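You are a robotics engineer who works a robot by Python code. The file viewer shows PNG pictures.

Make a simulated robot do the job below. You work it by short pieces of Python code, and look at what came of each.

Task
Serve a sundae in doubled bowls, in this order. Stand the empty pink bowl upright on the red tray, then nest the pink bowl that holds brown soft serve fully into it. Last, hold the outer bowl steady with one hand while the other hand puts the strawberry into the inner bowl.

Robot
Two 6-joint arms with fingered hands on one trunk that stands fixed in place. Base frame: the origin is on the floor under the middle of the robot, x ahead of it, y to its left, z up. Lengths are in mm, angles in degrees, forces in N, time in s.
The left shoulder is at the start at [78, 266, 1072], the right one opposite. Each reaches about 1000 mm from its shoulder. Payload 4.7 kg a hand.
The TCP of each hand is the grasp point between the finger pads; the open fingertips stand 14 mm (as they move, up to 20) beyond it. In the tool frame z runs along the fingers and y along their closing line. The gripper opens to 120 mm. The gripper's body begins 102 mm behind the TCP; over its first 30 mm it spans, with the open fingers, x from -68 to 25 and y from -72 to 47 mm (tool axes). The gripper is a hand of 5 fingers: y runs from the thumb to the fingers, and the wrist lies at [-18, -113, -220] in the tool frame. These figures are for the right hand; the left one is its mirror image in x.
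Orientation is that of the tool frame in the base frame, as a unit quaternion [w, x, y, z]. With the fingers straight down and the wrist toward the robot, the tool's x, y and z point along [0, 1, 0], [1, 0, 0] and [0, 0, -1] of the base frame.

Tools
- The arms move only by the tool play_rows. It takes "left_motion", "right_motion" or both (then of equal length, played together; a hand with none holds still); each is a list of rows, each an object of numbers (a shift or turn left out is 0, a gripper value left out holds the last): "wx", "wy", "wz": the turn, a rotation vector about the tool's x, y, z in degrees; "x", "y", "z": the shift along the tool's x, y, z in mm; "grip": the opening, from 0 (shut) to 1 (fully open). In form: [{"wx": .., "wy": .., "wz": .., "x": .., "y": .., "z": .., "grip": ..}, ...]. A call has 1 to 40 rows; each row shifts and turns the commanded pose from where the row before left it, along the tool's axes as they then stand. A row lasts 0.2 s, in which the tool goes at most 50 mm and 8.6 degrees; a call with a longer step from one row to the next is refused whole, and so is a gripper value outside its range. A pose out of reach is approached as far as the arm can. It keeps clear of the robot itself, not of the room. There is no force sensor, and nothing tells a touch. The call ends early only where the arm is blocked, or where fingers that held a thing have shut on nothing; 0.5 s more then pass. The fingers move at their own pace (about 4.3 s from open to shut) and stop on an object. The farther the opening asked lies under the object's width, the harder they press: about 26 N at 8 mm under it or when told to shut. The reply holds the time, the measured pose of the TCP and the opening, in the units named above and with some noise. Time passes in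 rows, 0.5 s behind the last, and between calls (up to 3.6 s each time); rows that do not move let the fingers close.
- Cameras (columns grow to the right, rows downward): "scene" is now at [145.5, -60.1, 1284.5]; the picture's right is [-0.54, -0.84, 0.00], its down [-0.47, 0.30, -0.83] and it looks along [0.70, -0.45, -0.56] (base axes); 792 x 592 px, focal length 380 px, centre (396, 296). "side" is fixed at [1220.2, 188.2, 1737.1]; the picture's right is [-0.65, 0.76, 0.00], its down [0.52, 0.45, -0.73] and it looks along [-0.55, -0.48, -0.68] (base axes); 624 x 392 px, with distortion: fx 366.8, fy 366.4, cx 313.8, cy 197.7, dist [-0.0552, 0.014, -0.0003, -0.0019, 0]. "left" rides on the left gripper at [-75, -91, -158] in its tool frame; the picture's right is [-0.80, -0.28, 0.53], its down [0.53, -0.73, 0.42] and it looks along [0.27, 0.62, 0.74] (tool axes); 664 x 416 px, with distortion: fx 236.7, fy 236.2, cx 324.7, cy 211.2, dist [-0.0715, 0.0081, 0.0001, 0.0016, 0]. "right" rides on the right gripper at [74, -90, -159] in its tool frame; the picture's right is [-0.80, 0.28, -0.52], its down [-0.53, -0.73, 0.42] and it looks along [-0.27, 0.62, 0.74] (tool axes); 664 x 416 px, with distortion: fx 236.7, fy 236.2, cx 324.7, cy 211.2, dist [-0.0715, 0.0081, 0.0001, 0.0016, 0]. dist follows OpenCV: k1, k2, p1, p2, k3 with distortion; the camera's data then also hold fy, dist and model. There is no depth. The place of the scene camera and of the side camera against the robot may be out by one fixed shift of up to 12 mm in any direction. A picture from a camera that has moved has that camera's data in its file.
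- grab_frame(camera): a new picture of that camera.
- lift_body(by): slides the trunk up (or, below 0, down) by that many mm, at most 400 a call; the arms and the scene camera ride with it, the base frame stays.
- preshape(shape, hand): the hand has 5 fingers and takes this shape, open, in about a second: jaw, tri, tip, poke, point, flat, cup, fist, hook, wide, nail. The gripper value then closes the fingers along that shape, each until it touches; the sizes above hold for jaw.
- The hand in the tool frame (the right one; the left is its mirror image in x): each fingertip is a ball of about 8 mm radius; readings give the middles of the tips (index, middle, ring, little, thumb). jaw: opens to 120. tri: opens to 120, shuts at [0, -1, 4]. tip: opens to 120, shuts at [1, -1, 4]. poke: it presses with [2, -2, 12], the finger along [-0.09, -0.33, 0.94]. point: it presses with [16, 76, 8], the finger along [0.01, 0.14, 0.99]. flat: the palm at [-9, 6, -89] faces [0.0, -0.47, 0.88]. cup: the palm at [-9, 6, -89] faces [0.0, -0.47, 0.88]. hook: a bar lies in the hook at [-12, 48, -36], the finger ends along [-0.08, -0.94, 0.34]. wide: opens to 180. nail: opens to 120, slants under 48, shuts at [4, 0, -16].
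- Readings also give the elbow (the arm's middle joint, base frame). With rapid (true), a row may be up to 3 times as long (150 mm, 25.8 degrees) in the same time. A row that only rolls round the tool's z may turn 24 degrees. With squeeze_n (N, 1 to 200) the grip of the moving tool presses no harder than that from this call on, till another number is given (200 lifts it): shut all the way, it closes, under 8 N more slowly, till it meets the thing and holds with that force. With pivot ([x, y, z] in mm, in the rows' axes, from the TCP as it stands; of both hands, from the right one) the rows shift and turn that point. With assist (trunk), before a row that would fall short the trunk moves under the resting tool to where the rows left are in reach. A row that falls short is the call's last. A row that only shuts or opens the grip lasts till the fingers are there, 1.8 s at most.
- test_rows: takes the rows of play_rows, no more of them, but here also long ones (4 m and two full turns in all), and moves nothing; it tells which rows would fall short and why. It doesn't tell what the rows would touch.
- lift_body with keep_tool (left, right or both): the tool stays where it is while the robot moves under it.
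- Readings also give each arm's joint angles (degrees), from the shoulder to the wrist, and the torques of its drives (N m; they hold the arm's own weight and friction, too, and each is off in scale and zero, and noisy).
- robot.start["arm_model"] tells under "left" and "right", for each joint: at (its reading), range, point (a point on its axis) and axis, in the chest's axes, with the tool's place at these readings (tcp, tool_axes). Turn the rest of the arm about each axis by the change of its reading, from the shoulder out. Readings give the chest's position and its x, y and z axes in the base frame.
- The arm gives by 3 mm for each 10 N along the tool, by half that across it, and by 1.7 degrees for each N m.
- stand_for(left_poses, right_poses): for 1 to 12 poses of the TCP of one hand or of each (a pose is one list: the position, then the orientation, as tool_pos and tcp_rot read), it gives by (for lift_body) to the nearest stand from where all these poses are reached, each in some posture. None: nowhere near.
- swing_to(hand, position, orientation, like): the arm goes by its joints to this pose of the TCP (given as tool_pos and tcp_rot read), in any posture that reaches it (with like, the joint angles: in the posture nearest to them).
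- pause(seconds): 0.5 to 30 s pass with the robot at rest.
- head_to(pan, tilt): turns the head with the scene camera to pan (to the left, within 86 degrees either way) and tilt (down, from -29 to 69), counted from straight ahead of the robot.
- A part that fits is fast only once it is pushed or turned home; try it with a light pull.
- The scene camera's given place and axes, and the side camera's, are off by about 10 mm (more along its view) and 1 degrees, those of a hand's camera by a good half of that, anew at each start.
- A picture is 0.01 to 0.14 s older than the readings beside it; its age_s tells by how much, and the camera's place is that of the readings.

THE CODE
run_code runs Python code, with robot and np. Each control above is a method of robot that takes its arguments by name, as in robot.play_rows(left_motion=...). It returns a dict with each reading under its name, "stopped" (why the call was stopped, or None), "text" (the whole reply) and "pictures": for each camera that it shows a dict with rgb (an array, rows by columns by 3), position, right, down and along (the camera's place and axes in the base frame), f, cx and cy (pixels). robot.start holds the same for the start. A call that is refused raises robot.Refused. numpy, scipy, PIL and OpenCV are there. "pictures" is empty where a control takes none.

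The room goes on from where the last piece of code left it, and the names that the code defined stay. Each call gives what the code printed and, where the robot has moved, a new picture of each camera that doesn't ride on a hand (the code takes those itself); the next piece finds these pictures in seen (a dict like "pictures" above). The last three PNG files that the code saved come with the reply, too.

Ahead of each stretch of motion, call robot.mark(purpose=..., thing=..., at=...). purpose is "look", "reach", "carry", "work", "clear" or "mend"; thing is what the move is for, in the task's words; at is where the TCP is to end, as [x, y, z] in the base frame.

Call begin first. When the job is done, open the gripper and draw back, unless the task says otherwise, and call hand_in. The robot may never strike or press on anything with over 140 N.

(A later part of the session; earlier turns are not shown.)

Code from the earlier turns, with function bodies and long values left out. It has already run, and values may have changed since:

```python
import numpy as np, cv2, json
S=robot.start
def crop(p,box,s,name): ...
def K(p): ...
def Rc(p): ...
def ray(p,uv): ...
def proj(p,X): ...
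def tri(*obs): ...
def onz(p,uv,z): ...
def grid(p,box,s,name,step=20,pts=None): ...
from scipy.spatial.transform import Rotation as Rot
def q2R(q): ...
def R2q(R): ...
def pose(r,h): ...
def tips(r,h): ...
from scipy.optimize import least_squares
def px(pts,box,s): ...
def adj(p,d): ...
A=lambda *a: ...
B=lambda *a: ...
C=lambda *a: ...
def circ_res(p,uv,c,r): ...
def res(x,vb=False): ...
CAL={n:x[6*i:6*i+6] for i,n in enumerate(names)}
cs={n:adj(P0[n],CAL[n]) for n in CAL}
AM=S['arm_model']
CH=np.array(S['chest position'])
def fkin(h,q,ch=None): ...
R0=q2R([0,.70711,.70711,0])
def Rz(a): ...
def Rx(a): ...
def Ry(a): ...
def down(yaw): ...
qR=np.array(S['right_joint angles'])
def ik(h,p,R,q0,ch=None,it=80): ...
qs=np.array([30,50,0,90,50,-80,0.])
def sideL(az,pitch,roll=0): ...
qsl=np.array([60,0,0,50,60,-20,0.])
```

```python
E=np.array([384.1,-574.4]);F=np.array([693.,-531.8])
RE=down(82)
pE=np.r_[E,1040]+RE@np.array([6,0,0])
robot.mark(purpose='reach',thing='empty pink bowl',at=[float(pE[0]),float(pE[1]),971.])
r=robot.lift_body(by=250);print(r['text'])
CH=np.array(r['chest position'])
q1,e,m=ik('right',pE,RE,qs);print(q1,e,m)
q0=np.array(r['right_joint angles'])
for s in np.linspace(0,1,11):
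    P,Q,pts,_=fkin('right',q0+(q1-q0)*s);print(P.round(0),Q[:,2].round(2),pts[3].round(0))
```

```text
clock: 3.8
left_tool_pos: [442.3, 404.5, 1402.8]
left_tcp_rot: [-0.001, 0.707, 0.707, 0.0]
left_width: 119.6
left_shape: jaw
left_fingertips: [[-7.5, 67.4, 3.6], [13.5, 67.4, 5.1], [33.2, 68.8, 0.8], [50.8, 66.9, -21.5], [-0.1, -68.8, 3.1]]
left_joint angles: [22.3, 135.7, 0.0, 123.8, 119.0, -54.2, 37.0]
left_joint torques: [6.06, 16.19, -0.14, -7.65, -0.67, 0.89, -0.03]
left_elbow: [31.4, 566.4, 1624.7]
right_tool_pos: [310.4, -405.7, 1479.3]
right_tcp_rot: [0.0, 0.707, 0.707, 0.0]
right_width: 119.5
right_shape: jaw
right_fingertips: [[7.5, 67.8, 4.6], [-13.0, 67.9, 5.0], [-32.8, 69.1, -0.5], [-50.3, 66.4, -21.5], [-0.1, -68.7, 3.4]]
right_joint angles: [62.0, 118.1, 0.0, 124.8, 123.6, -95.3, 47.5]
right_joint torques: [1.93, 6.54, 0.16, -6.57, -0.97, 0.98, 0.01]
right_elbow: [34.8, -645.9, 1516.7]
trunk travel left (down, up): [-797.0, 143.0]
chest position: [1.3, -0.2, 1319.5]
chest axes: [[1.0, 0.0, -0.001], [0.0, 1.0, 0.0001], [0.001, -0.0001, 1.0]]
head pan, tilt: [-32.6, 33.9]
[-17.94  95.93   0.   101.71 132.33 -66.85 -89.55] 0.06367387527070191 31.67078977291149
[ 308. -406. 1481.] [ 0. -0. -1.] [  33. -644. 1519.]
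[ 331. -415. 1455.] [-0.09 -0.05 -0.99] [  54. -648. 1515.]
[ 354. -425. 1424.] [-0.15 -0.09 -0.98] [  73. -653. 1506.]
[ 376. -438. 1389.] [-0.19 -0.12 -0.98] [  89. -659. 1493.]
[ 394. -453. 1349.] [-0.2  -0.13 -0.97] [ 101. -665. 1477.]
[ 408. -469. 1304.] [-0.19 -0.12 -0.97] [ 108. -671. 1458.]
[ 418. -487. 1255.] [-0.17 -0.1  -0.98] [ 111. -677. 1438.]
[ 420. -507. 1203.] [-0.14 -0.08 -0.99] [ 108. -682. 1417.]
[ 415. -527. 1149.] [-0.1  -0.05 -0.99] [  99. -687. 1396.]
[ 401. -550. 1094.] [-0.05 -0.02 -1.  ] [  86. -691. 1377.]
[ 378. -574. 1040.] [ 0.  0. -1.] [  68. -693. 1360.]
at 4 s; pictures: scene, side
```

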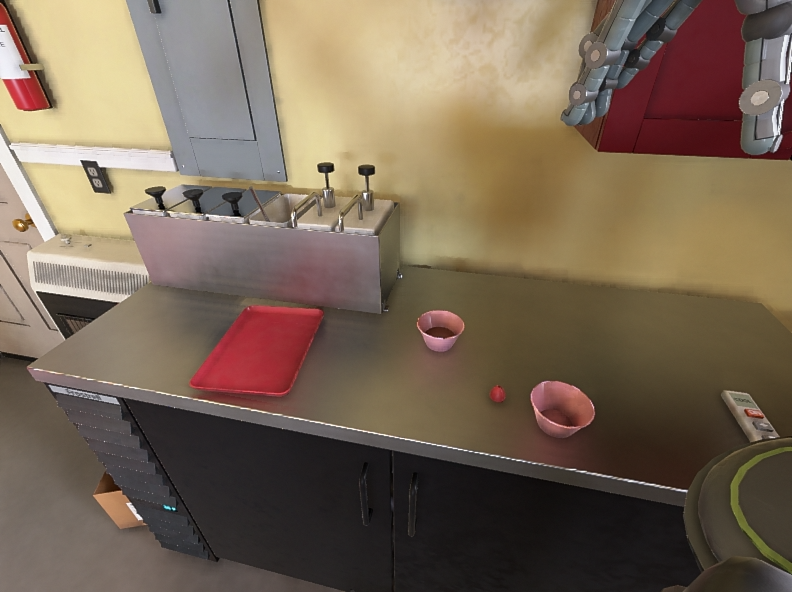

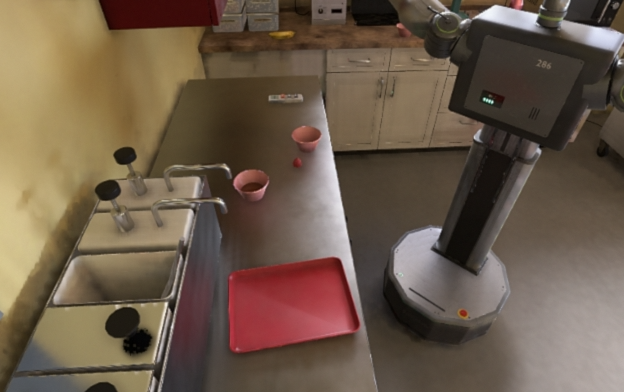

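```python
P1=dict(seen)
def cam(name):
    g=robot.grab_frame(camera=name);return g['pictures'][name]
def cal(p,n):return adj(p,CAL[n])
def circ(c,r,n=60):
    t=np.linspace(0,2*np.pi,n,endpoint=False);return np.c_[c[0]+r*np.cos(t),c[1]+r*np.sin(t),np.full(n,c[2])]
RE=down(85)
pE=np.r_[E,1028]+RE@np.array([6,0,0])
q1,e,m=ik('right',pE,RE,qs);print(q1,e,m)
r=robot.swing_to(hand='right',position=[float(v) for v in pE],orientation=R2q(RE),like=[float(v) for v in q1]);print(r['text'])
r2=r;P2={n:cam(n) for n in('right','scene','side')}
ov=np.vstack([circ([*E,977.4],55.7),circ([*F,977.4],55.7),tips(r,'right'),[[489.6,-524.5,932]]])
grid(P2['right'],(100,60,520,416),3,'a.png',pts=proj(cal(P2['right'],'right'),ov))
grid(P2['scene'],(400,270,660,450),6,'b.png',pts=proj(cal(P2['scene'],'scene'),ov))
grid(P2['side'],(220,70,360,210),8,'c.png',pts=proj(cal(P2['side'],'side'),ov))
```

```text
[-13.82  90.85   0.   100.83 126.95 -72.38 -88.52] 0.008486241453057304 37.04820669617828
clock: 9.7
left_tool_pos: [441.6, 404.5, 1403.4]
left_tcp_rot: [-0.001, 0.707, 0.707, 0.0]
left_width: 119.6
left_shape: jaw
left_fingertips: [[-7.5, 67.4, 3.6], [13.5, 67.4, 5.1], [33.2, 68.8, 0.8], [50.8, 66.9, -21.5], [-0.1, -68.8, 3.1]]
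left_joint angles: [22.4, 135.6, 0.0, 123.8, 119.1, -54.3, 37.0]
left_joint torques: [6.78, 15.38, -0.19, -7.58, -0.79, 0.87, -0.01]
left_elbow: [31.4, 566.4, 1624.7]
right_tool_pos: [378.0, -573.6, 1027.1]
right_tcp_rot: [0.0, 0.043, 0.999, 0.0]
right_width: 119.5
right_shape: jaw
right_fingertips: [[7.5, 67.8, 4.6], [-13.0, 67.9, 5.0], [-32.8, 69.1, -0.5], [-50.3, 66.4, -21.5], [-0.1, -68.7, 3.4]]
right_joint angles: [-15.2, 92.2, 0.0, 101.4, 128.2, -70.8, -89.5]
right_joint torques: [5.1, 17.21, 0.14, 0.3, 1.25, 0.07, 0.02]
right_elbow: [65.3, -696.6, 1329.8]
trunk travel left (down, up): [-797.0, 143.0]
chest position: [1.8, -1.1, 1321.9]
chest axes: [[1.0, 0.0, -0.0018], [0.0, 1.0, 0.0008], [0.0018, -0.0008, 1.0]]
head pan, tilt: [-32.6, 33.9]
at 10 s; pictures: scene, side, a.png, b.png, c.png
```

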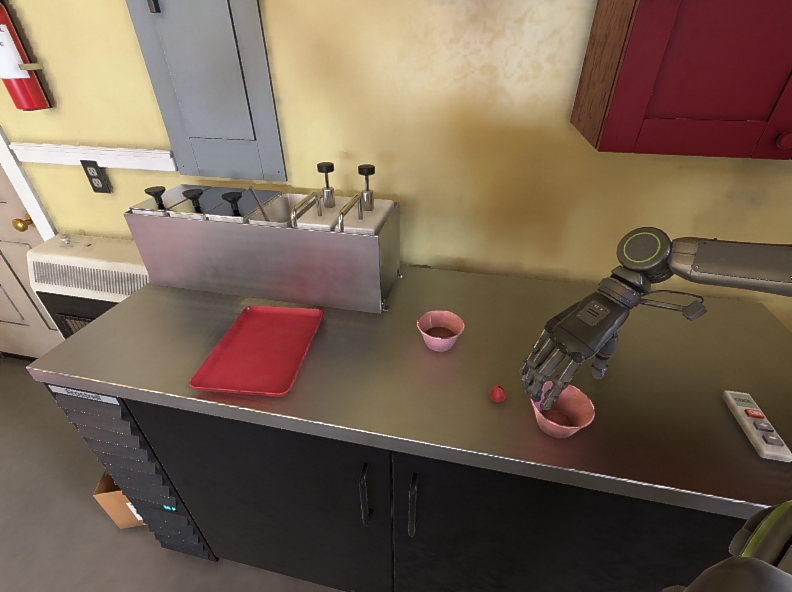

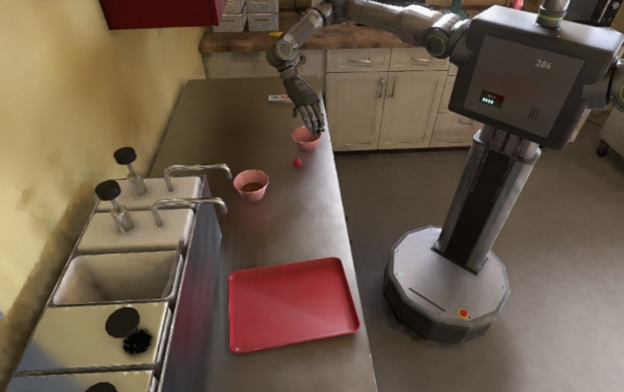

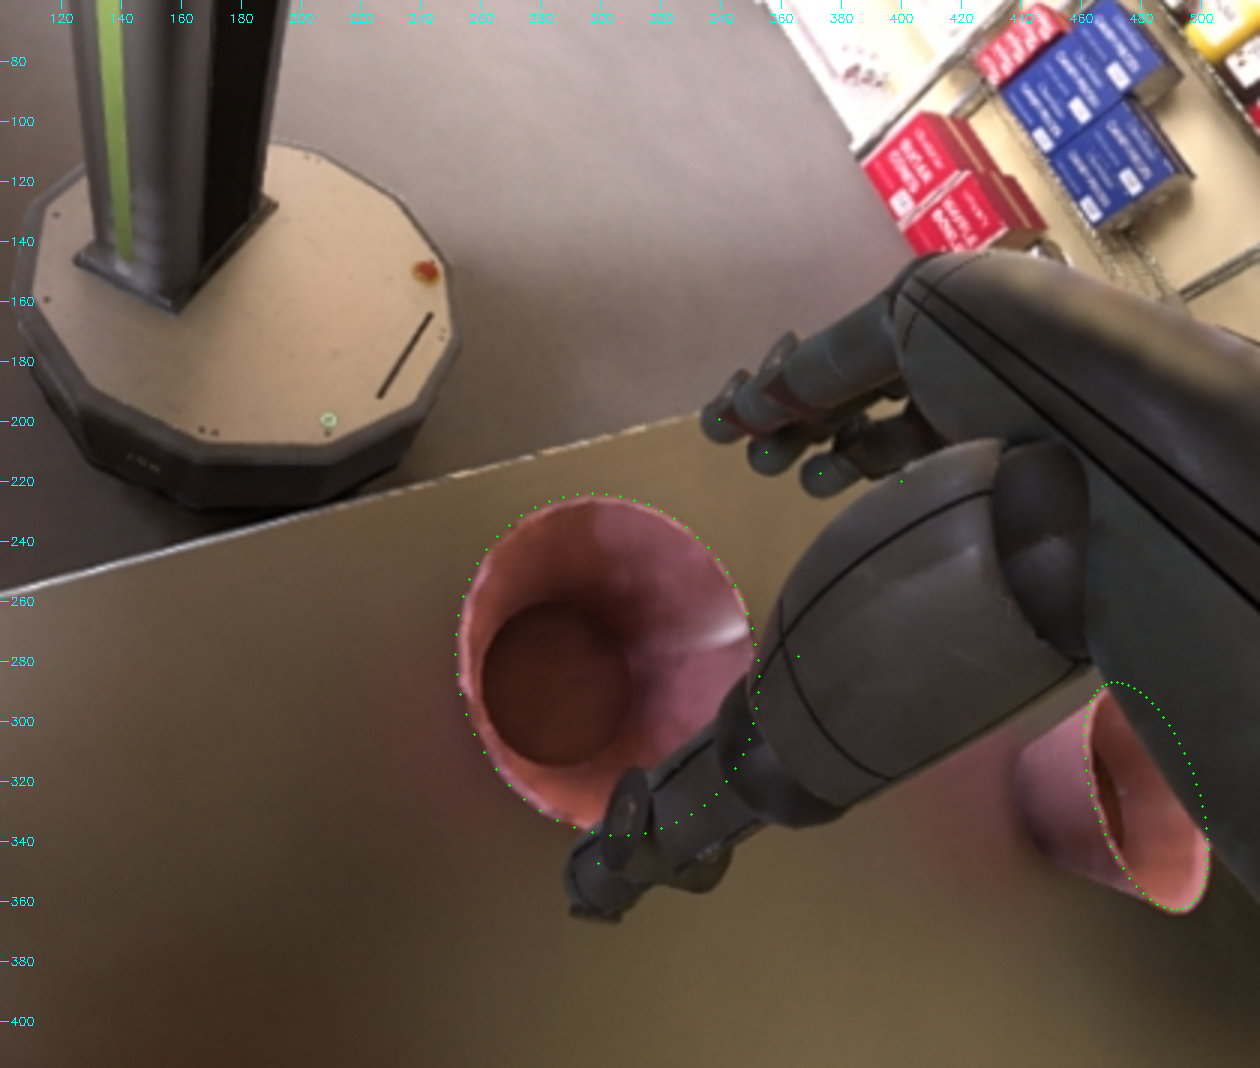

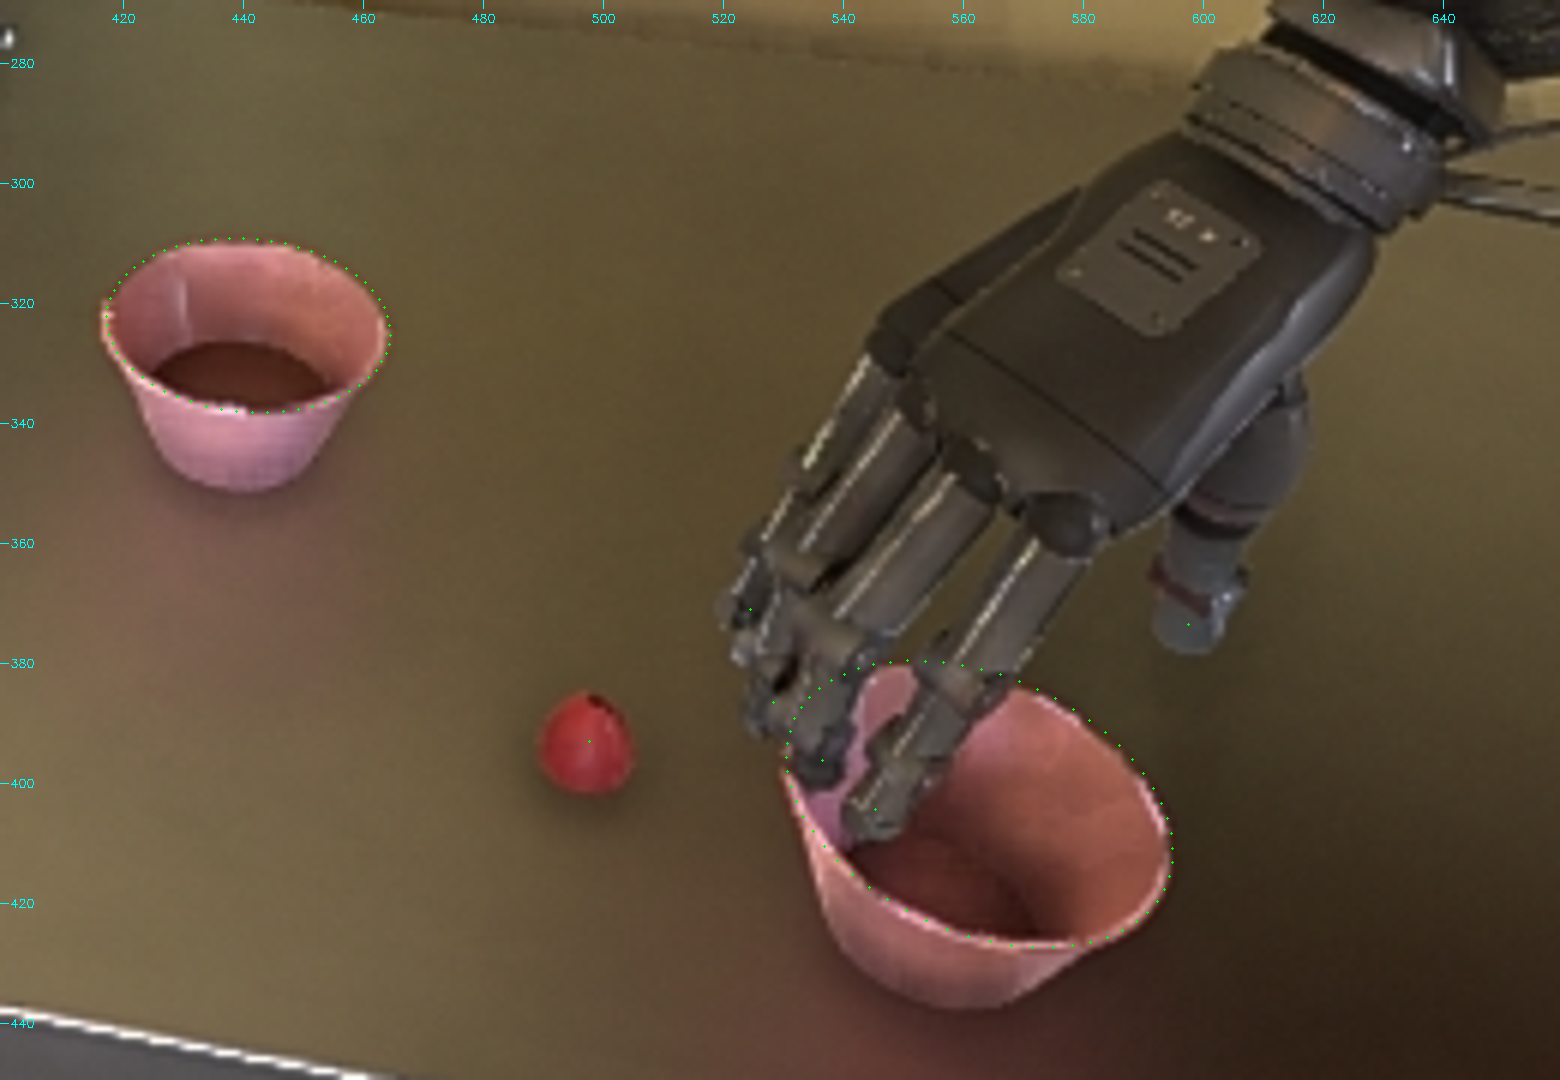

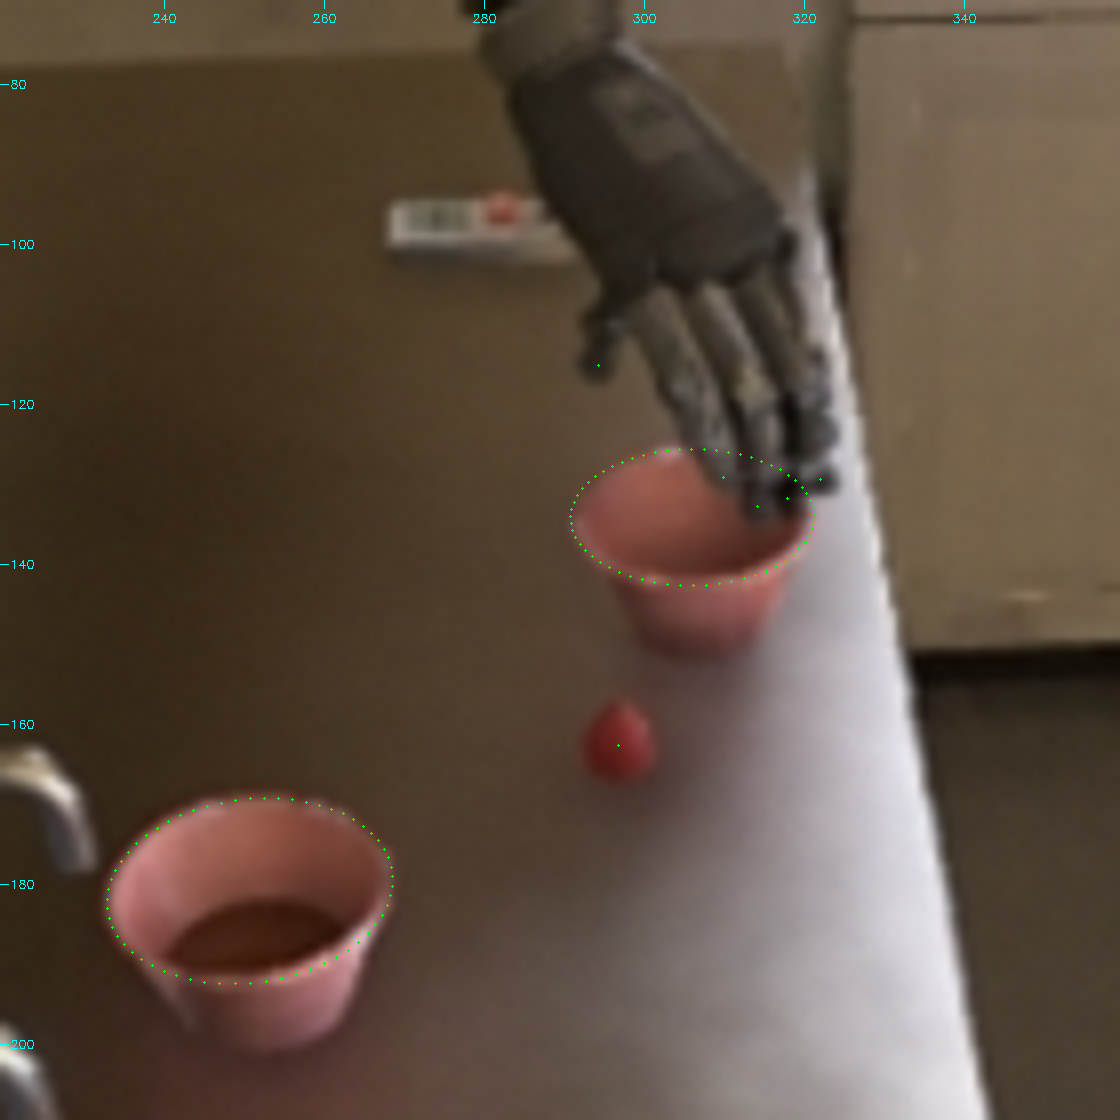

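```python
pr,ps,pd=[cal(P2[n],n) for n in('right','scene','side')]
uv=px([(482,675),(500,628),(555,601),(605,625),(631,690),(610,743),(565,766),(510,742)],(100,60),3)
s1=least_squares(lambda x:circ_res(pr,uv,[*E,x[0]],x[1]),[925,30]);print('near disc z,r',s1.x,s1.fun)
u1=px([(155,374),(190,350),(235,342),(290,352),(330,385)],(400,270),6);u2=px([(168,955),(205,915),(265,899),(315,908),(345,932)],(220,70),8)
s2=least_squares(lambda x:np.r_[circ_res(ps,u1,[*F,x[0]],x[1]),circ_res(pd,u2,[*F,x[0]],x[1]),(x[1]-(30.5+(x[0]-922)*.38))],[940,38]);print('far disc',s2.x,s2.fun)
ur=px([(457,655),(468,585),(505,528),(590,495),(660,509),(720,561),(753,630),(468,718),(505,782),(560,823)],(100,60),3)
us=px([(783,765),(880,662),(1040,690),(1120,748),(1171,855),(1140,920),(1030,949),(920,922),(835,862)],(400,270),6)
ud=px([(571,520),(600,473),(670,447),(600,563),(690,587),(780,566),(813,525)],(220,70),8)
s3=least_squares(lambda x:np.r_[circ_res(pr,ur,x[:3],x[3]),circ_res(ps,us,x[:3],x[3]),circ_res(pd,ud,x[:3],x[3])],[*E,977,55]);print('E',s3.x,s3.fun)
from scipy.spatial.transform import Slerp
from scipy.interpolate import PchipInterpolator
CMD={'right':(pE.copy(),RE.copy()),'left':pose(r,'left')}
def mkrows(h,poses,grips=None):
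    p,R=CMD[h];rows=[]
    for i,(p2,R2) in enumerate(poses):
        d=R.T@(p2-p);w=np.degrees(Rot.from_matrix(R.T@R2).as_rotvec())
        row=dict(x=float(d[0]),y=float(d[1]),z=float(d[2]),wx=float(w[0]),wy=float(w[1]),wz=float(w[2]))
        if grips is not None and grips[i] is not None:row['grip']=float(grips[i])
        rows.append(row);p,R=p2,R2
    return rows
def path(h,way,v=35,w=6.5,ramp=3):
    """smooth path from the commanded pose through way=[(p,R),...]"""
    W=[CMD[h]]+[(np.asarray(p,float),R) for p,R in way]
    L=[0]
    for (a,Ra),(b,Rb) in zip(W,W[1:]):
        L.append(L[-1]+max(np.linalg.norm(b-a)/v,np.degrees(Rot.from_matrix(Ra.T@Rb).magnitude())/w,1e-3))
    f=PchipInterpolator(L,np.array([a for a,_ in W]));sl=Slerp(L,Rot.from_matrix([b for _,b in W]))
    n=1
    while True:
        sp=np.array([min(1,(i+.7)/ramp,(n-i-.4)/ramp) for i in range(n)])
        if sp.sum()>=L[-1]:break
        n+=1
    s=np.minimum(np.cumsum(sp)/sp.sum()*L[-1],L[-1])
    return [(f(t),sl(t).as_matrix()) for t in s]
def brief(r,h):
    print(h,'t',r.get('clock'),'stopped',r['stopped'],'pos',r[h+'_tool_pos'],'cmd',CMD[h][0].round(1),'rot err',np.degrees(Rot.from_matrix(pose(r,h)[1]@CMD[h][1].T).as_rotvec()).round(1),'w',r[h+'_width'])
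    print(' tips',r[h+'_fingertips']);print(' q',r[h+'_joint angles'],'tau',r[h+'_joint torques'],'chest',r['chest position'])
def play(h,poses,grips=None,**kw):
    rows=mkrows(h,poses,grips);r=robot.play_rows(**{h+'_motion':rows},**kw)
    CMD[h]=(np.array(poses[-1][0]),poses[-1][1])
    brief(r,h)
    if r['stopped']:print(r['text']);CMD[h]=pose(r,h)
    return r
def test(h,poses):
    t=robot.test_rows(**{h+'_motion':mkrows(h,poses)});print(t['text'][:600]);return t
test('right',path('right',[(np.r_[pE[:2],970.5],RE)],v=20));
```

```text
near disc z,r [924.16  31.03] [-0.02 -0.31 -0.15 -0.61  0.1   0.49  0.87 -0.49]
far disc [938.58  36.89] [ 0.17 -0.35 -0.34 -0.1   0.11  0.4   0.34  0.22  0.03 -0.15  0.09]
E [ 384.67 -574.24  976.85   56.08] [-0.41 -0.06  0.35 -0.38  0.25 -0.08 -0.24 -0.11  0.19  0.08  0.11  0.12  0.19 -0.06 -0.1   0.12  0.12  0.31  0.07 -0.2   0.12  0.58 -0.21 -0.1
 -0.04 -0.12]
every row is in reach
right fingertips at the last pose, as now bent (base frame): [[377.0, -505.0, 966.0], [397.0, -507.0, 965.0], [417.0, -508.0, 970.0], [435.0, -512.0, 992.0], [372.0, -643.0, 967.0]]
at 10 s; pictures: scene, side
```

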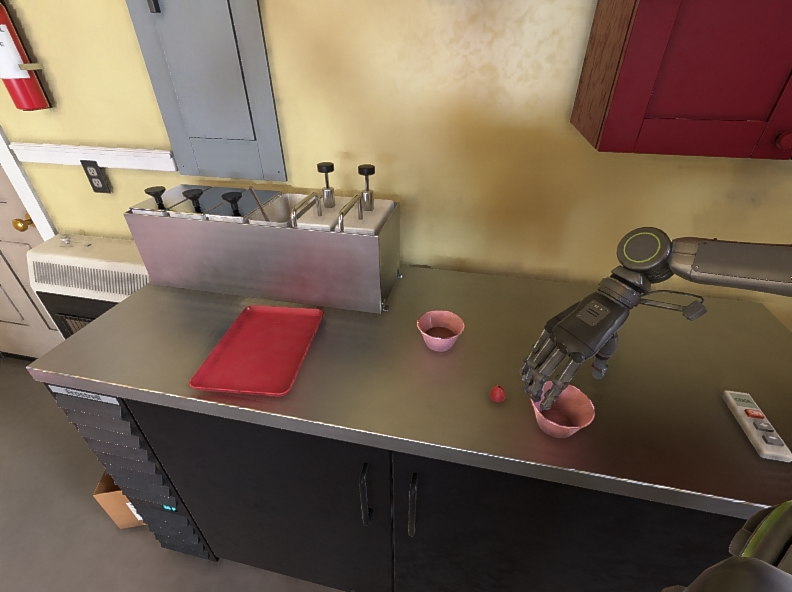

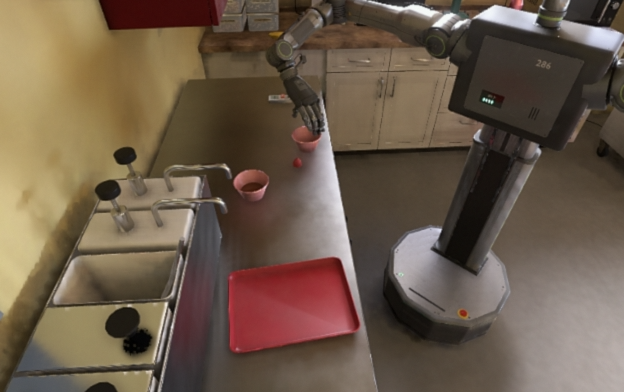

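```python
E=np.array([384.5,-574.3])
pg=np.r_[E,972]+RE@np.array([6,0,0])
r=play('right',path('right',[(pg,RE)],v=20))
P3={n:cam(n) for n in('right','scene')}
ov=np.vstack([circ([*E,977],55.8),tips(r,'right')])
grid(P3['right'],(200,150,460,416),4,'a.png',pts=proj(cal(P3['right'],'right'),ov))
grid(P3['scene'],(480,330,660,460),6,'b.png',pts=proj(cal(P3['scene'],'scene'),ov))
```

```text
right t 11.4 stopped None pos [377.6, -572.8, 972.5] cmd [ 378.5 -573.8  972. ] rot err [-0.1  0.   0.1] w 119.5
 tips [[7.5, 67.8, 4.6], [-13.0, 67.9, 5.0], [-32.8, 69.1, -0.5], [-50.3, 66.4, -21.5], [-0.1, -68.7, 3.4]]
 q [-11.0, 80.9, 0.0, 99.3, 117.0, -76.1, -86.8] tau [5.33, 17.3, 0.04, 1.63, 1.14, 0.11, 0.05] chest [1.8, -1.2, 1321.9]
at 11 s; pictures: scene, side, a.png, b.png
```

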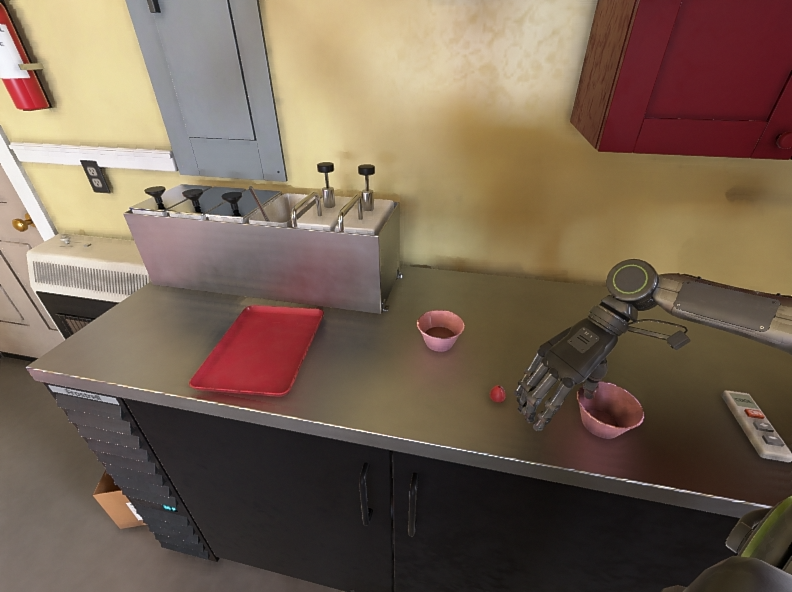

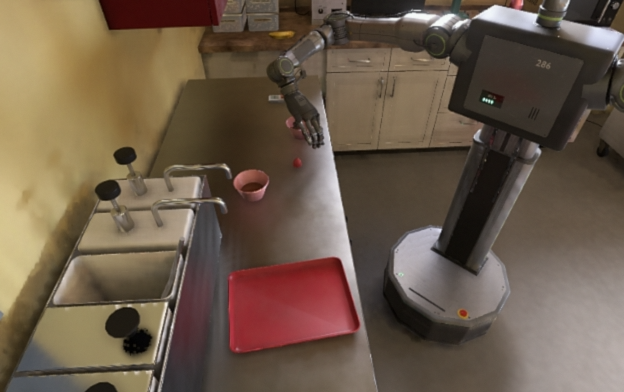

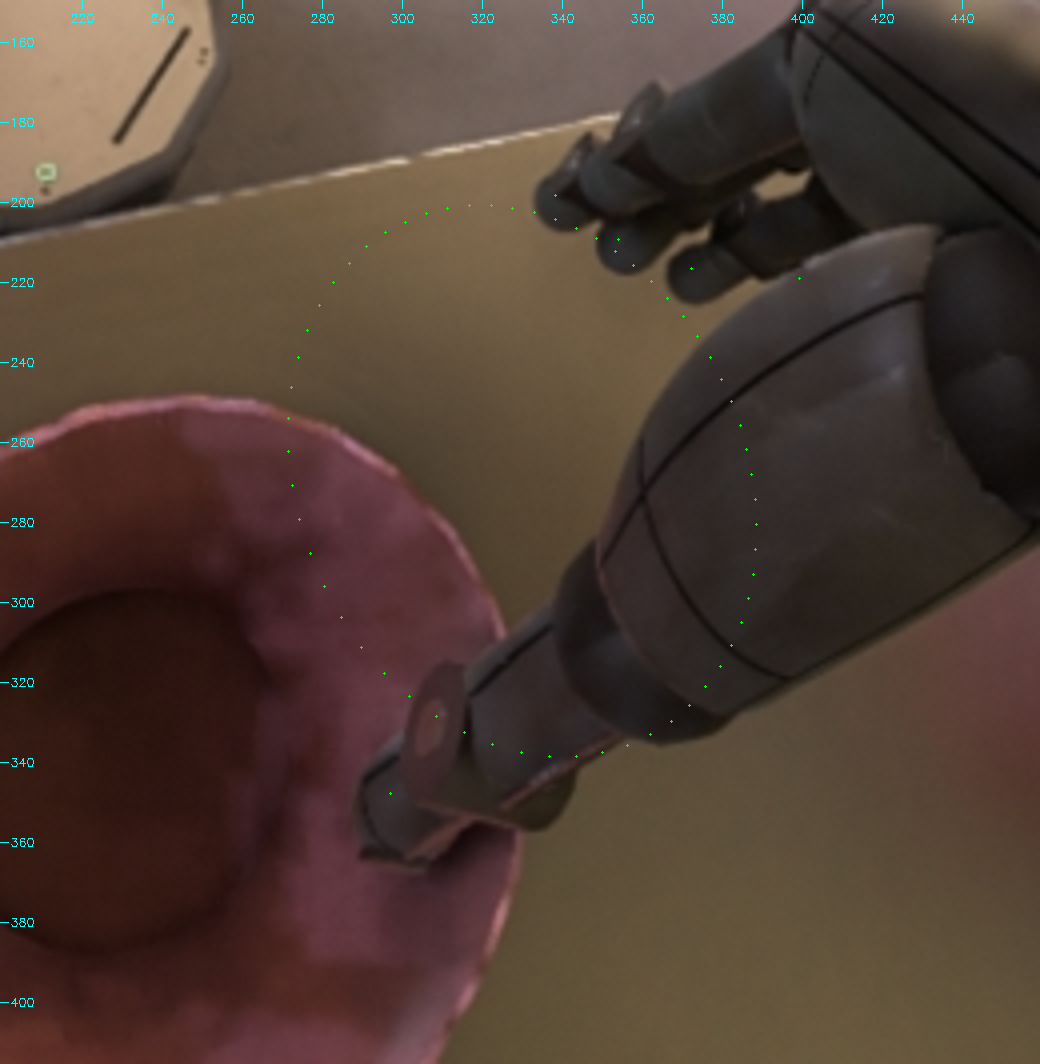

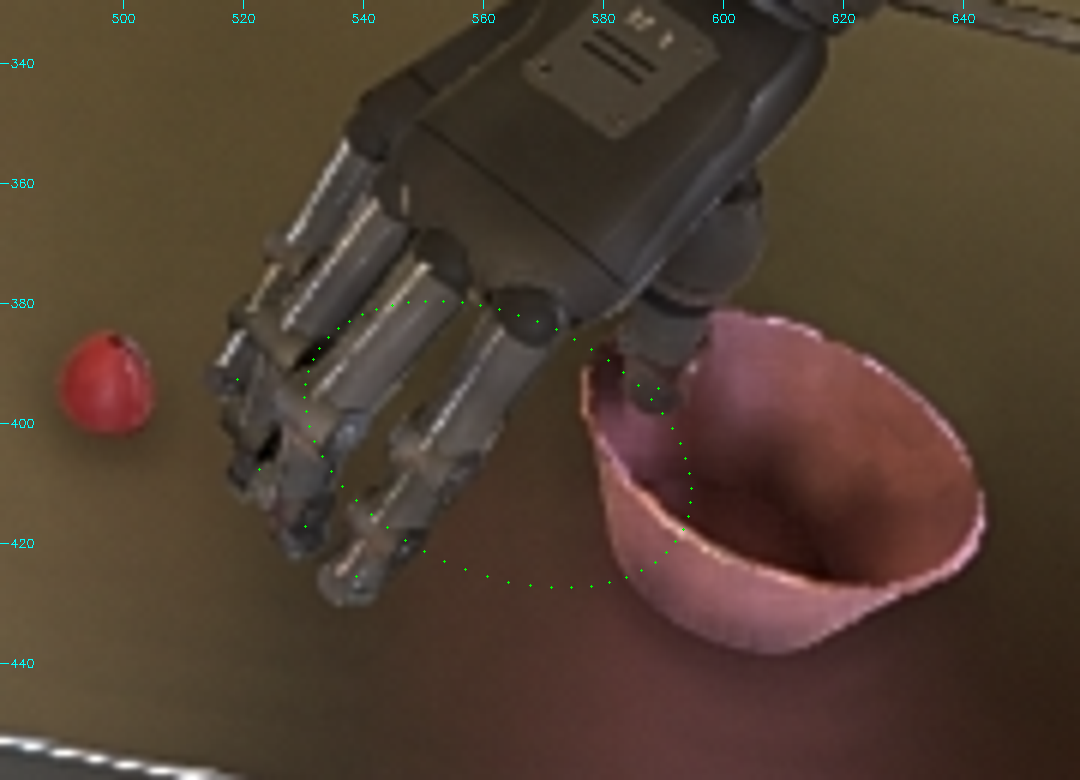

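```python
P3['side']=cam('side');P3['right']=cam('right');P3['scene']=cam('scene')
pr,ps,pd=[cal(P3[n],n) for n in('right','scene','side')]
ur=px([(5,443),(90,407),(190,395),(280,406),(370,450),(450,525),(503,630),(521,860),(495,970),(450,1050)],(200,150),4)
us=px([(582,400),(595,350),(730,309),(810,323),(900,376),(960,445),(986,520),(950,573),(850,597),(750,573),(660,522),(605,462)],(480,330),6)
s3=least_squares(lambda x:np.r_[circ_res(pr,ur,x[:3],x[3]),circ_res(ps,us,x[:3],x[3])],[335,-635,977,55]);print('E',s3.x,s3.fun)
E=s3.x[:2].copy()
print(tips(r,'right'),np.linalg.norm(tips(r,'right')[4,:2]-E))
ov=np.vstack([circ(s3.x[:3],s3.x[3]),circ([*E,924],31),tips(r,'right')])
grid(P3['right'],(60,150,460,416),3,'a.png',pts=proj(pr,ov))
grid(P3['side'],(220,70,360,210),7,'c.png',pts=proj(pd,ov))
CH=np.array(r['chest position'])
for dz in (0,50):
  for yaw in (85,95,105):
    for z in (972,1010,1040):
        q,e,m=ik('right',np.r_[E,z]+down(yaw)@[6,0,0],down(yaw),qs,CH+[0,0,dz]);print(dz,yaw,z,q.round(0),round(e))
```

```text
E [ 338.1  -646.39  976.36   56.75] [-1.08 -0.11  0.03  0.76  0.37  0.42 -0.43 -0.38  0.99  0.18 -0.99 -1.6  -0.98  0.23 -0.06 -0.52  0.64  0.38  0.72  0.48  0.32 -0.26]
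[[ 375.95 -504.62  967.76]
 [ 396.39 -506.28  967.37]
 [ 416.22 -506.77  972.86]
 [ 433.42 -510.92  993.87]
 [ 371.8  -641.26  969.24]] 34.07892575036936
0 85 972 [ -22.   88.    0.   90.  128.  -75. -104.] 0
0 85 1010 [ -28.   98.    0.   92.  139.  -70. -109.] 0
0 85 1040 [ -33.  104.    0.   92.  146.  -68. -113.] 7
0 95 972 [ -16.   84.    0.   89.  122.  -85. -108.] 0
0 95 1010 [ -20.   92.    0.   90.  129.  -81. -110.] 0
0 95 1040 [ -25.  100.    0.   91.  138.  -78. -114.] 0
0 105 972 [ -11.   81.    0.   88.  116.  -94. -113.] 0
0 105 1010 [ -13.   88.    0.   89.  123.  -91. -113.] 0
0 105 1040 [ -16.   93.    0.   90.  128.  -89. -115.] 0
50 85 972 [ -17.   79.    0.   87.  118.  -79. -102.] 0
50 85 1010 [ -20.   86.    0.   90.  125.  -76. -103.] 0
50 85 1040 [ -24.   92.    0.   91.  132.  -73. -105.] 0
50 95 972 [ -12.   76.    0.   86.  114.  -88. -108.] 0
50 95 1010 [ -15.   82.    0.   88.  120.  -85. -108.] 0
50 95 1040 [ -17.   88.    0.   90.  125.  -83. -108.] 0
50 105 972 [  -8.   74.    0.   85.  109.  -96. -114.] 0
50 105 1010 [ -10.   79.    0.   87.  115.  -94. -113.] 0
50 105 1040 [ -12.   84.    0.   89.  119.  -93. -113.] 0
at 11 s; pictures: a.png, c.png
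```

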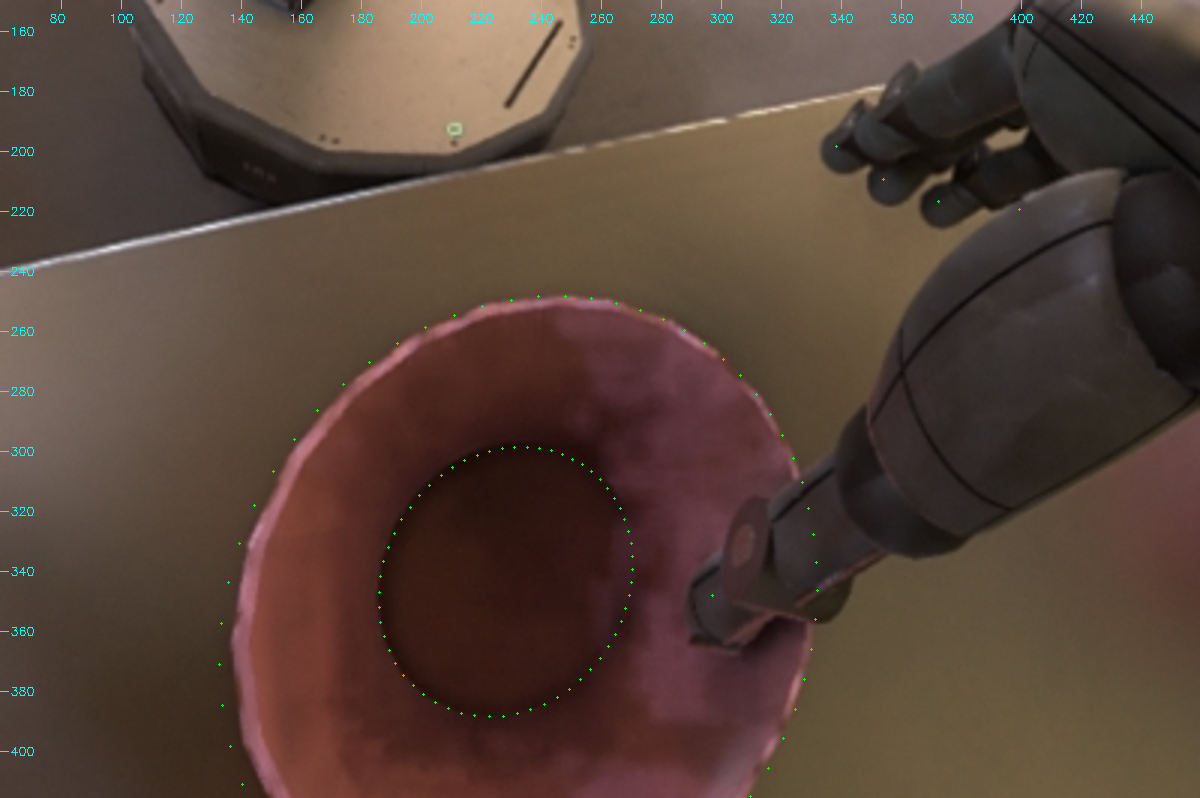

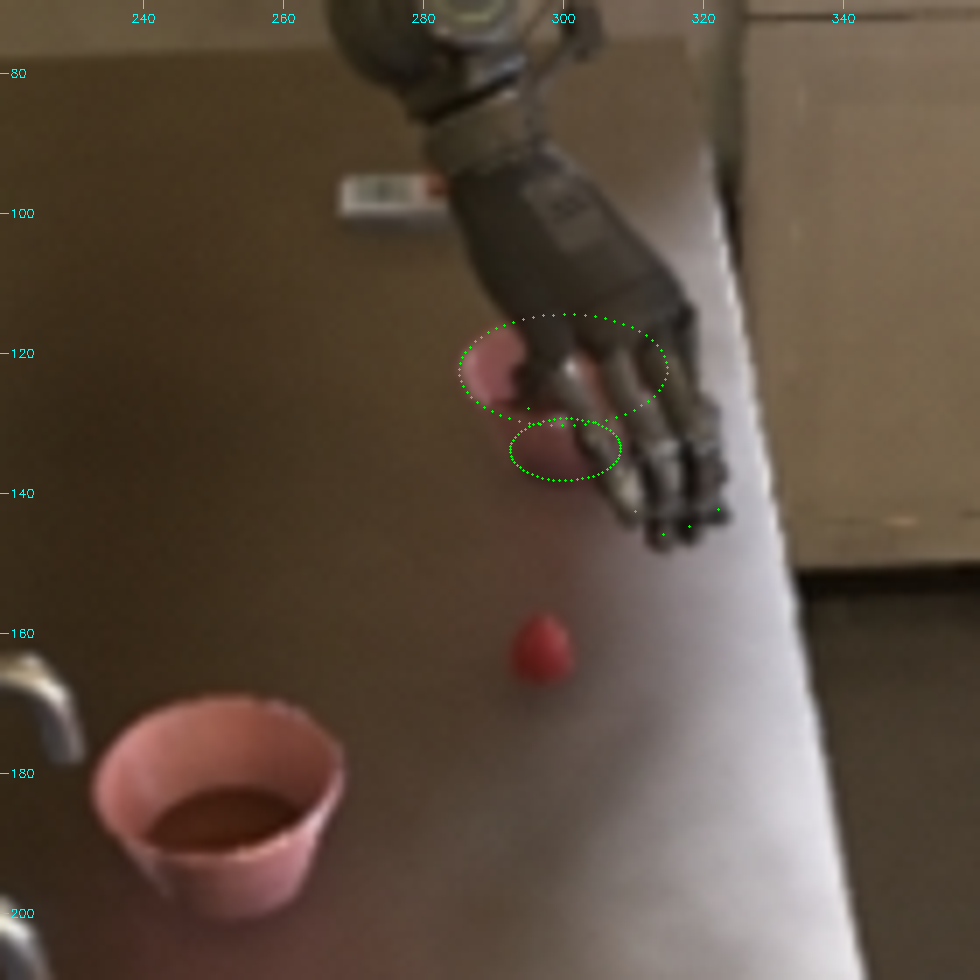

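```python
p_s,R_s=pose(S,'right')
def tt(a,b):
    X,e=tri((cs['scene'],px(a,(540,0),6)),(cs['right'],px(b,(270,160),6)));return (R_s.T@(X-p_s)).round(1),e
print('thumb IP face',tt((1316,586),(229,1029)))
print('index DIP face',tt((224,567),(438,190)))
print('index PIP face',tt((333,331),(537,112)))
def onx(a,xt):
    o=R_s.T@(cs['scene']['position']-p_s);v=R_s.T@ray(cs['scene'],px(a,(540,0),6));return (o+v*(xt-o[0])/v[0]).round(1)
print('thumb inner edge',[onx(a,0) for a in [(1205,850),(1211,720),(1213,520),(1232,260)]])
print('index inner edge',[onx(a,7) for a in [(235,730),(290,620),(365,520),(415,400)]])
print('middle inner edge',[onx(a,-13) for a in [(330,690),(333,610),(470,465),(530,310)]])
print('ring inner edge',[onx(a,-33) for a in [(405,660),(430,540),(468,500),(585,235)]])
g=(np.asarray(P3['right']['rgb'])/255.)**.55*255
grid(dict(rgb=g),(260,130,480,390),5,'a.png')
grid(cam('left'),(190,120,410,390),5,'b.png')
```

```text
thumb IP face (array([ 10.6, -61.6, -23.3]), [0.8, 0.8])
index DIP face (array([ 16.1,  60.6, -14.7]), [0.6, 0.6])
index PIP face (array([ 18.3,  51.8, -43.9]), [0.3, 0.3])
thumb inner edge [array([  0. , -60.2,   4.2]), array([  0. , -55.3,  -8.6]), array([  0. , -47.4, -27.6]), array([  0. , -39.1, -51.2])]
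index inner edge [array([ 7. , 59.4,  7. ]), array([ 7. , 54.9, -8.2]), array([  7. ,  47.3, -21.4]), array([  7. ,  44.5, -35.7])]
middle inner edge [array([-13. ,  58.6,   3.1]), array([-13. ,  61.5,  -7.5]), array([-13. ,  46.3, -27.2]), array([-13. ,  43.9, -45.6])]
ring inner edge [array([-33. ,  60.1,   0.7]), array([-33. ,  61.4, -15.6]), array([-33. ,  57.1, -21.2]), array([-33. ,  50.8, -53.9])]
at 11 s; pictures: a.png, b.png
```

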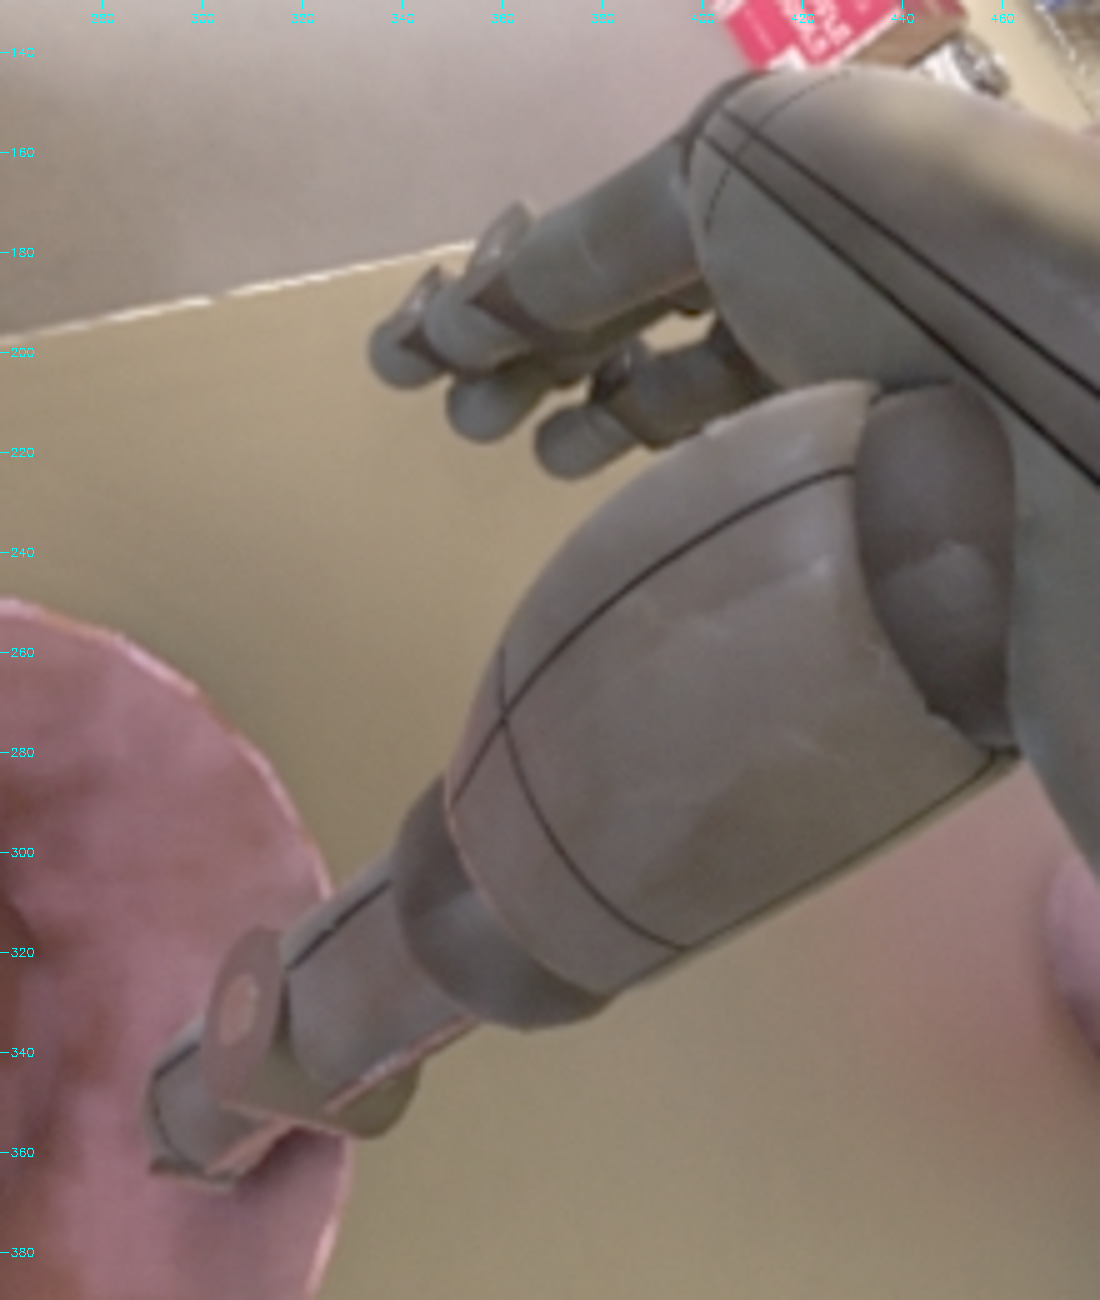

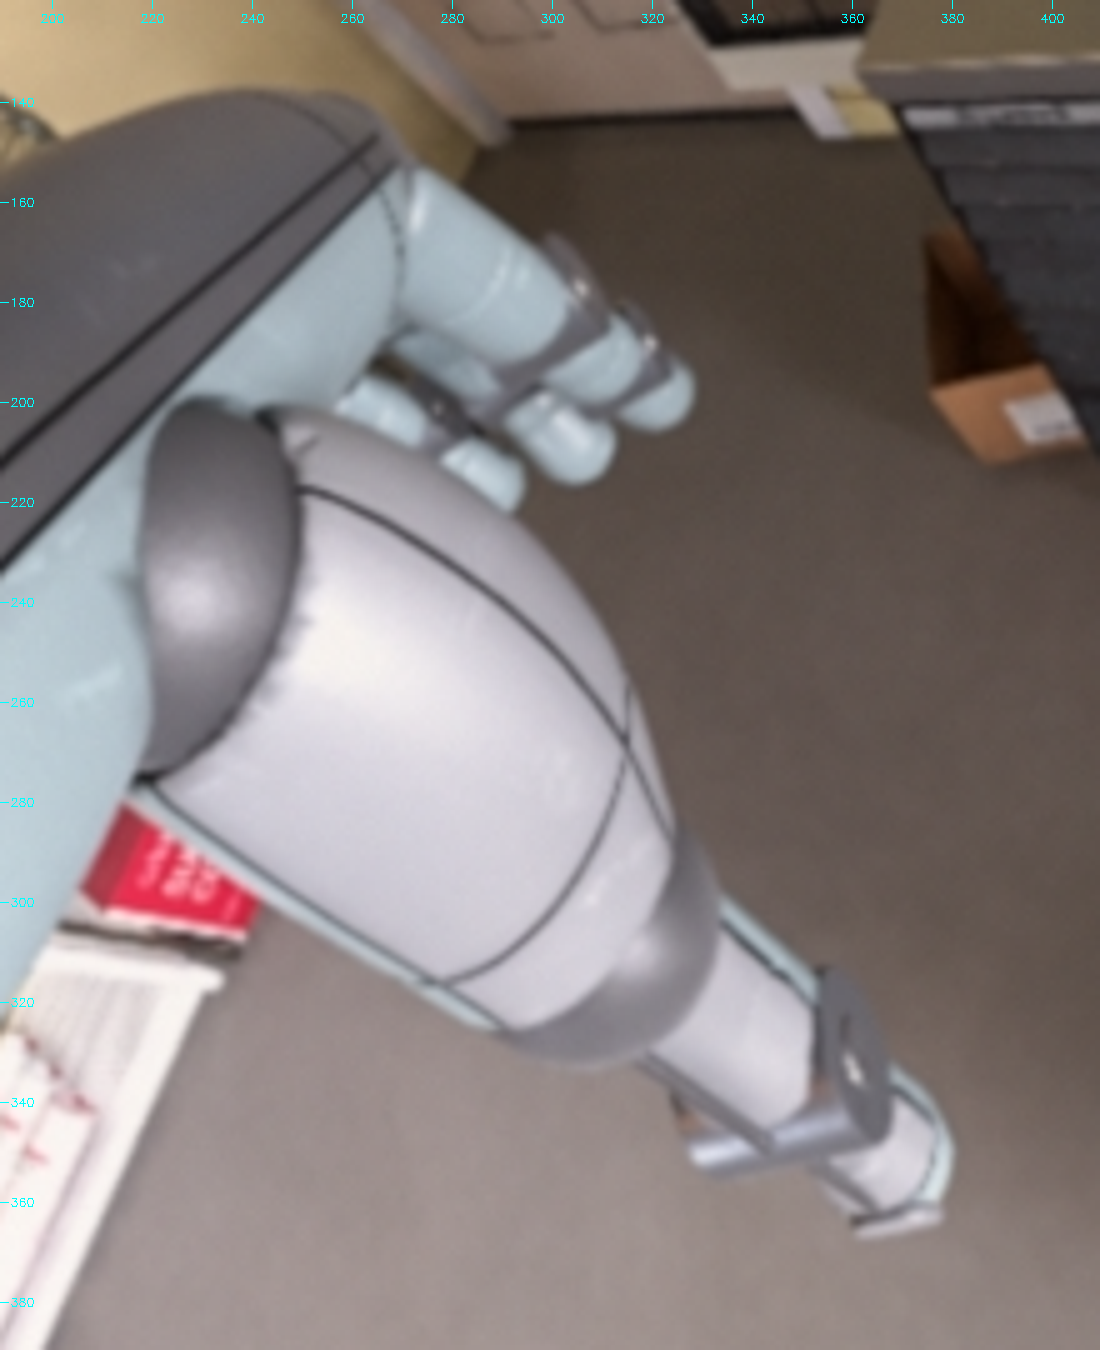

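```python
ur=np.vstack([ur,px([(232,640),(246,535),(290,450),(360,380),(243,740),(270,795)],(60,150),3)])
s3=least_squares(lambda x:np.r_[circ_res(pr,ur,x[:3],x[3]),circ_res(ps,us,x[:3],x[3])],[335,-635,977,55]);print('E',s3.x,s3.fun)
E=s3.x[:2].copy()
RE=down(100);pg=np.r_[E,972]+RE@[6,0,0]
p0,Rn=CMD['right']
ps_=path('right',[(p0+[-6,-1,32],down(86)),(np.r_[pg[:2],1010],RE)],v=18,w=4)
t=test('right',ps_)
if 'every row' in t['text']:
    robot.mark(purpose='mend',thing='empty pink bowl',at=[float(v) for v in pg])
    r=play('right',ps_)
    r=robot.preshape(shape='wide',hand='right');brief(r,'right')
P4={n:cam(n) for n in('right','scene')}
ov=np.vstack([circ([*E,977],55.5),tips(r,'right')])
grid(P4['right'],(180,110,460,416),4,'a.png',pts=proj(cal(P4['right'],'right'),ov))
grid(P4['scene'],(520,300,720,460),6,'b.png',pts=proj(cal(P4['scene'],'scene'),ov))
```

```text
E [ 338.46 -645.39  976.82   55.98] [-0.42  0.11 -0.16  0.29 -0.27 -0.22 -0.92 -0.23  1.59  1.22 -0.19  1.75  1.03 -1.38 -0.2  -2.   -0.99 -1.55 -0.73  0.56  0.42  0.16  1.58  1.17
  1.12  0.68  0.41 -0.23]
every row is in reach
right fingertips at the last pose, as now bent (base frame): [[314.0, -581.0, 1006.0], [334.0, -578.0, 1005.0], [353.0, -573.0, 1010.0], [371.0, -572.0, 1032.0], [345.0, -715.0, 1007.0]]
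right t 13.9 stopped None pos [331.0, -646.8, 1009.3] cmd [ 332.5 -646.4 1010. ] rot err [0.2 0.  0.2] w 119.5
 tips [[7.5, 67.8, 4.6], [-13.0, 67.9, 5.0], [-32.8, 69.1, -0.5], [-50.3, 66.4, -21.5], [-0.1, -68.7, 3.4]]
 q [-17.2, 90.7, 0.0, 90.0, 127.2, -85.7, -112.0] tau [4.31, 18.47, 0.26, 0.38, 1.22, -0.5, 0.02] chest [1.7, -1.4, 1321.9]
right t 14.8 stopped None pos [331.7, -647.6, 1009.7] cmd [ 332.5 -646.4 1010. ] rot err [0.1 0.  0.2] w 147.9
 tips [[7.2, 98.2, -18.2], [-13.5, 94.2, -15.5], [-33.1, 97.1, -21.2], [-53.9, 90.2, -42.3], [2.4, -100.4, -16.8]]
 q [-17.5, 91.0, 0.0, 90.1, 127.4, -85.5, -112.1] tau [4.94, 17.88, 0.19, -0.15, 1.14, -0.59, 0.12] chest [1.6, -1.3, 1321.9]
at 15 s; pictures: scene, side, a.png, b.png
```

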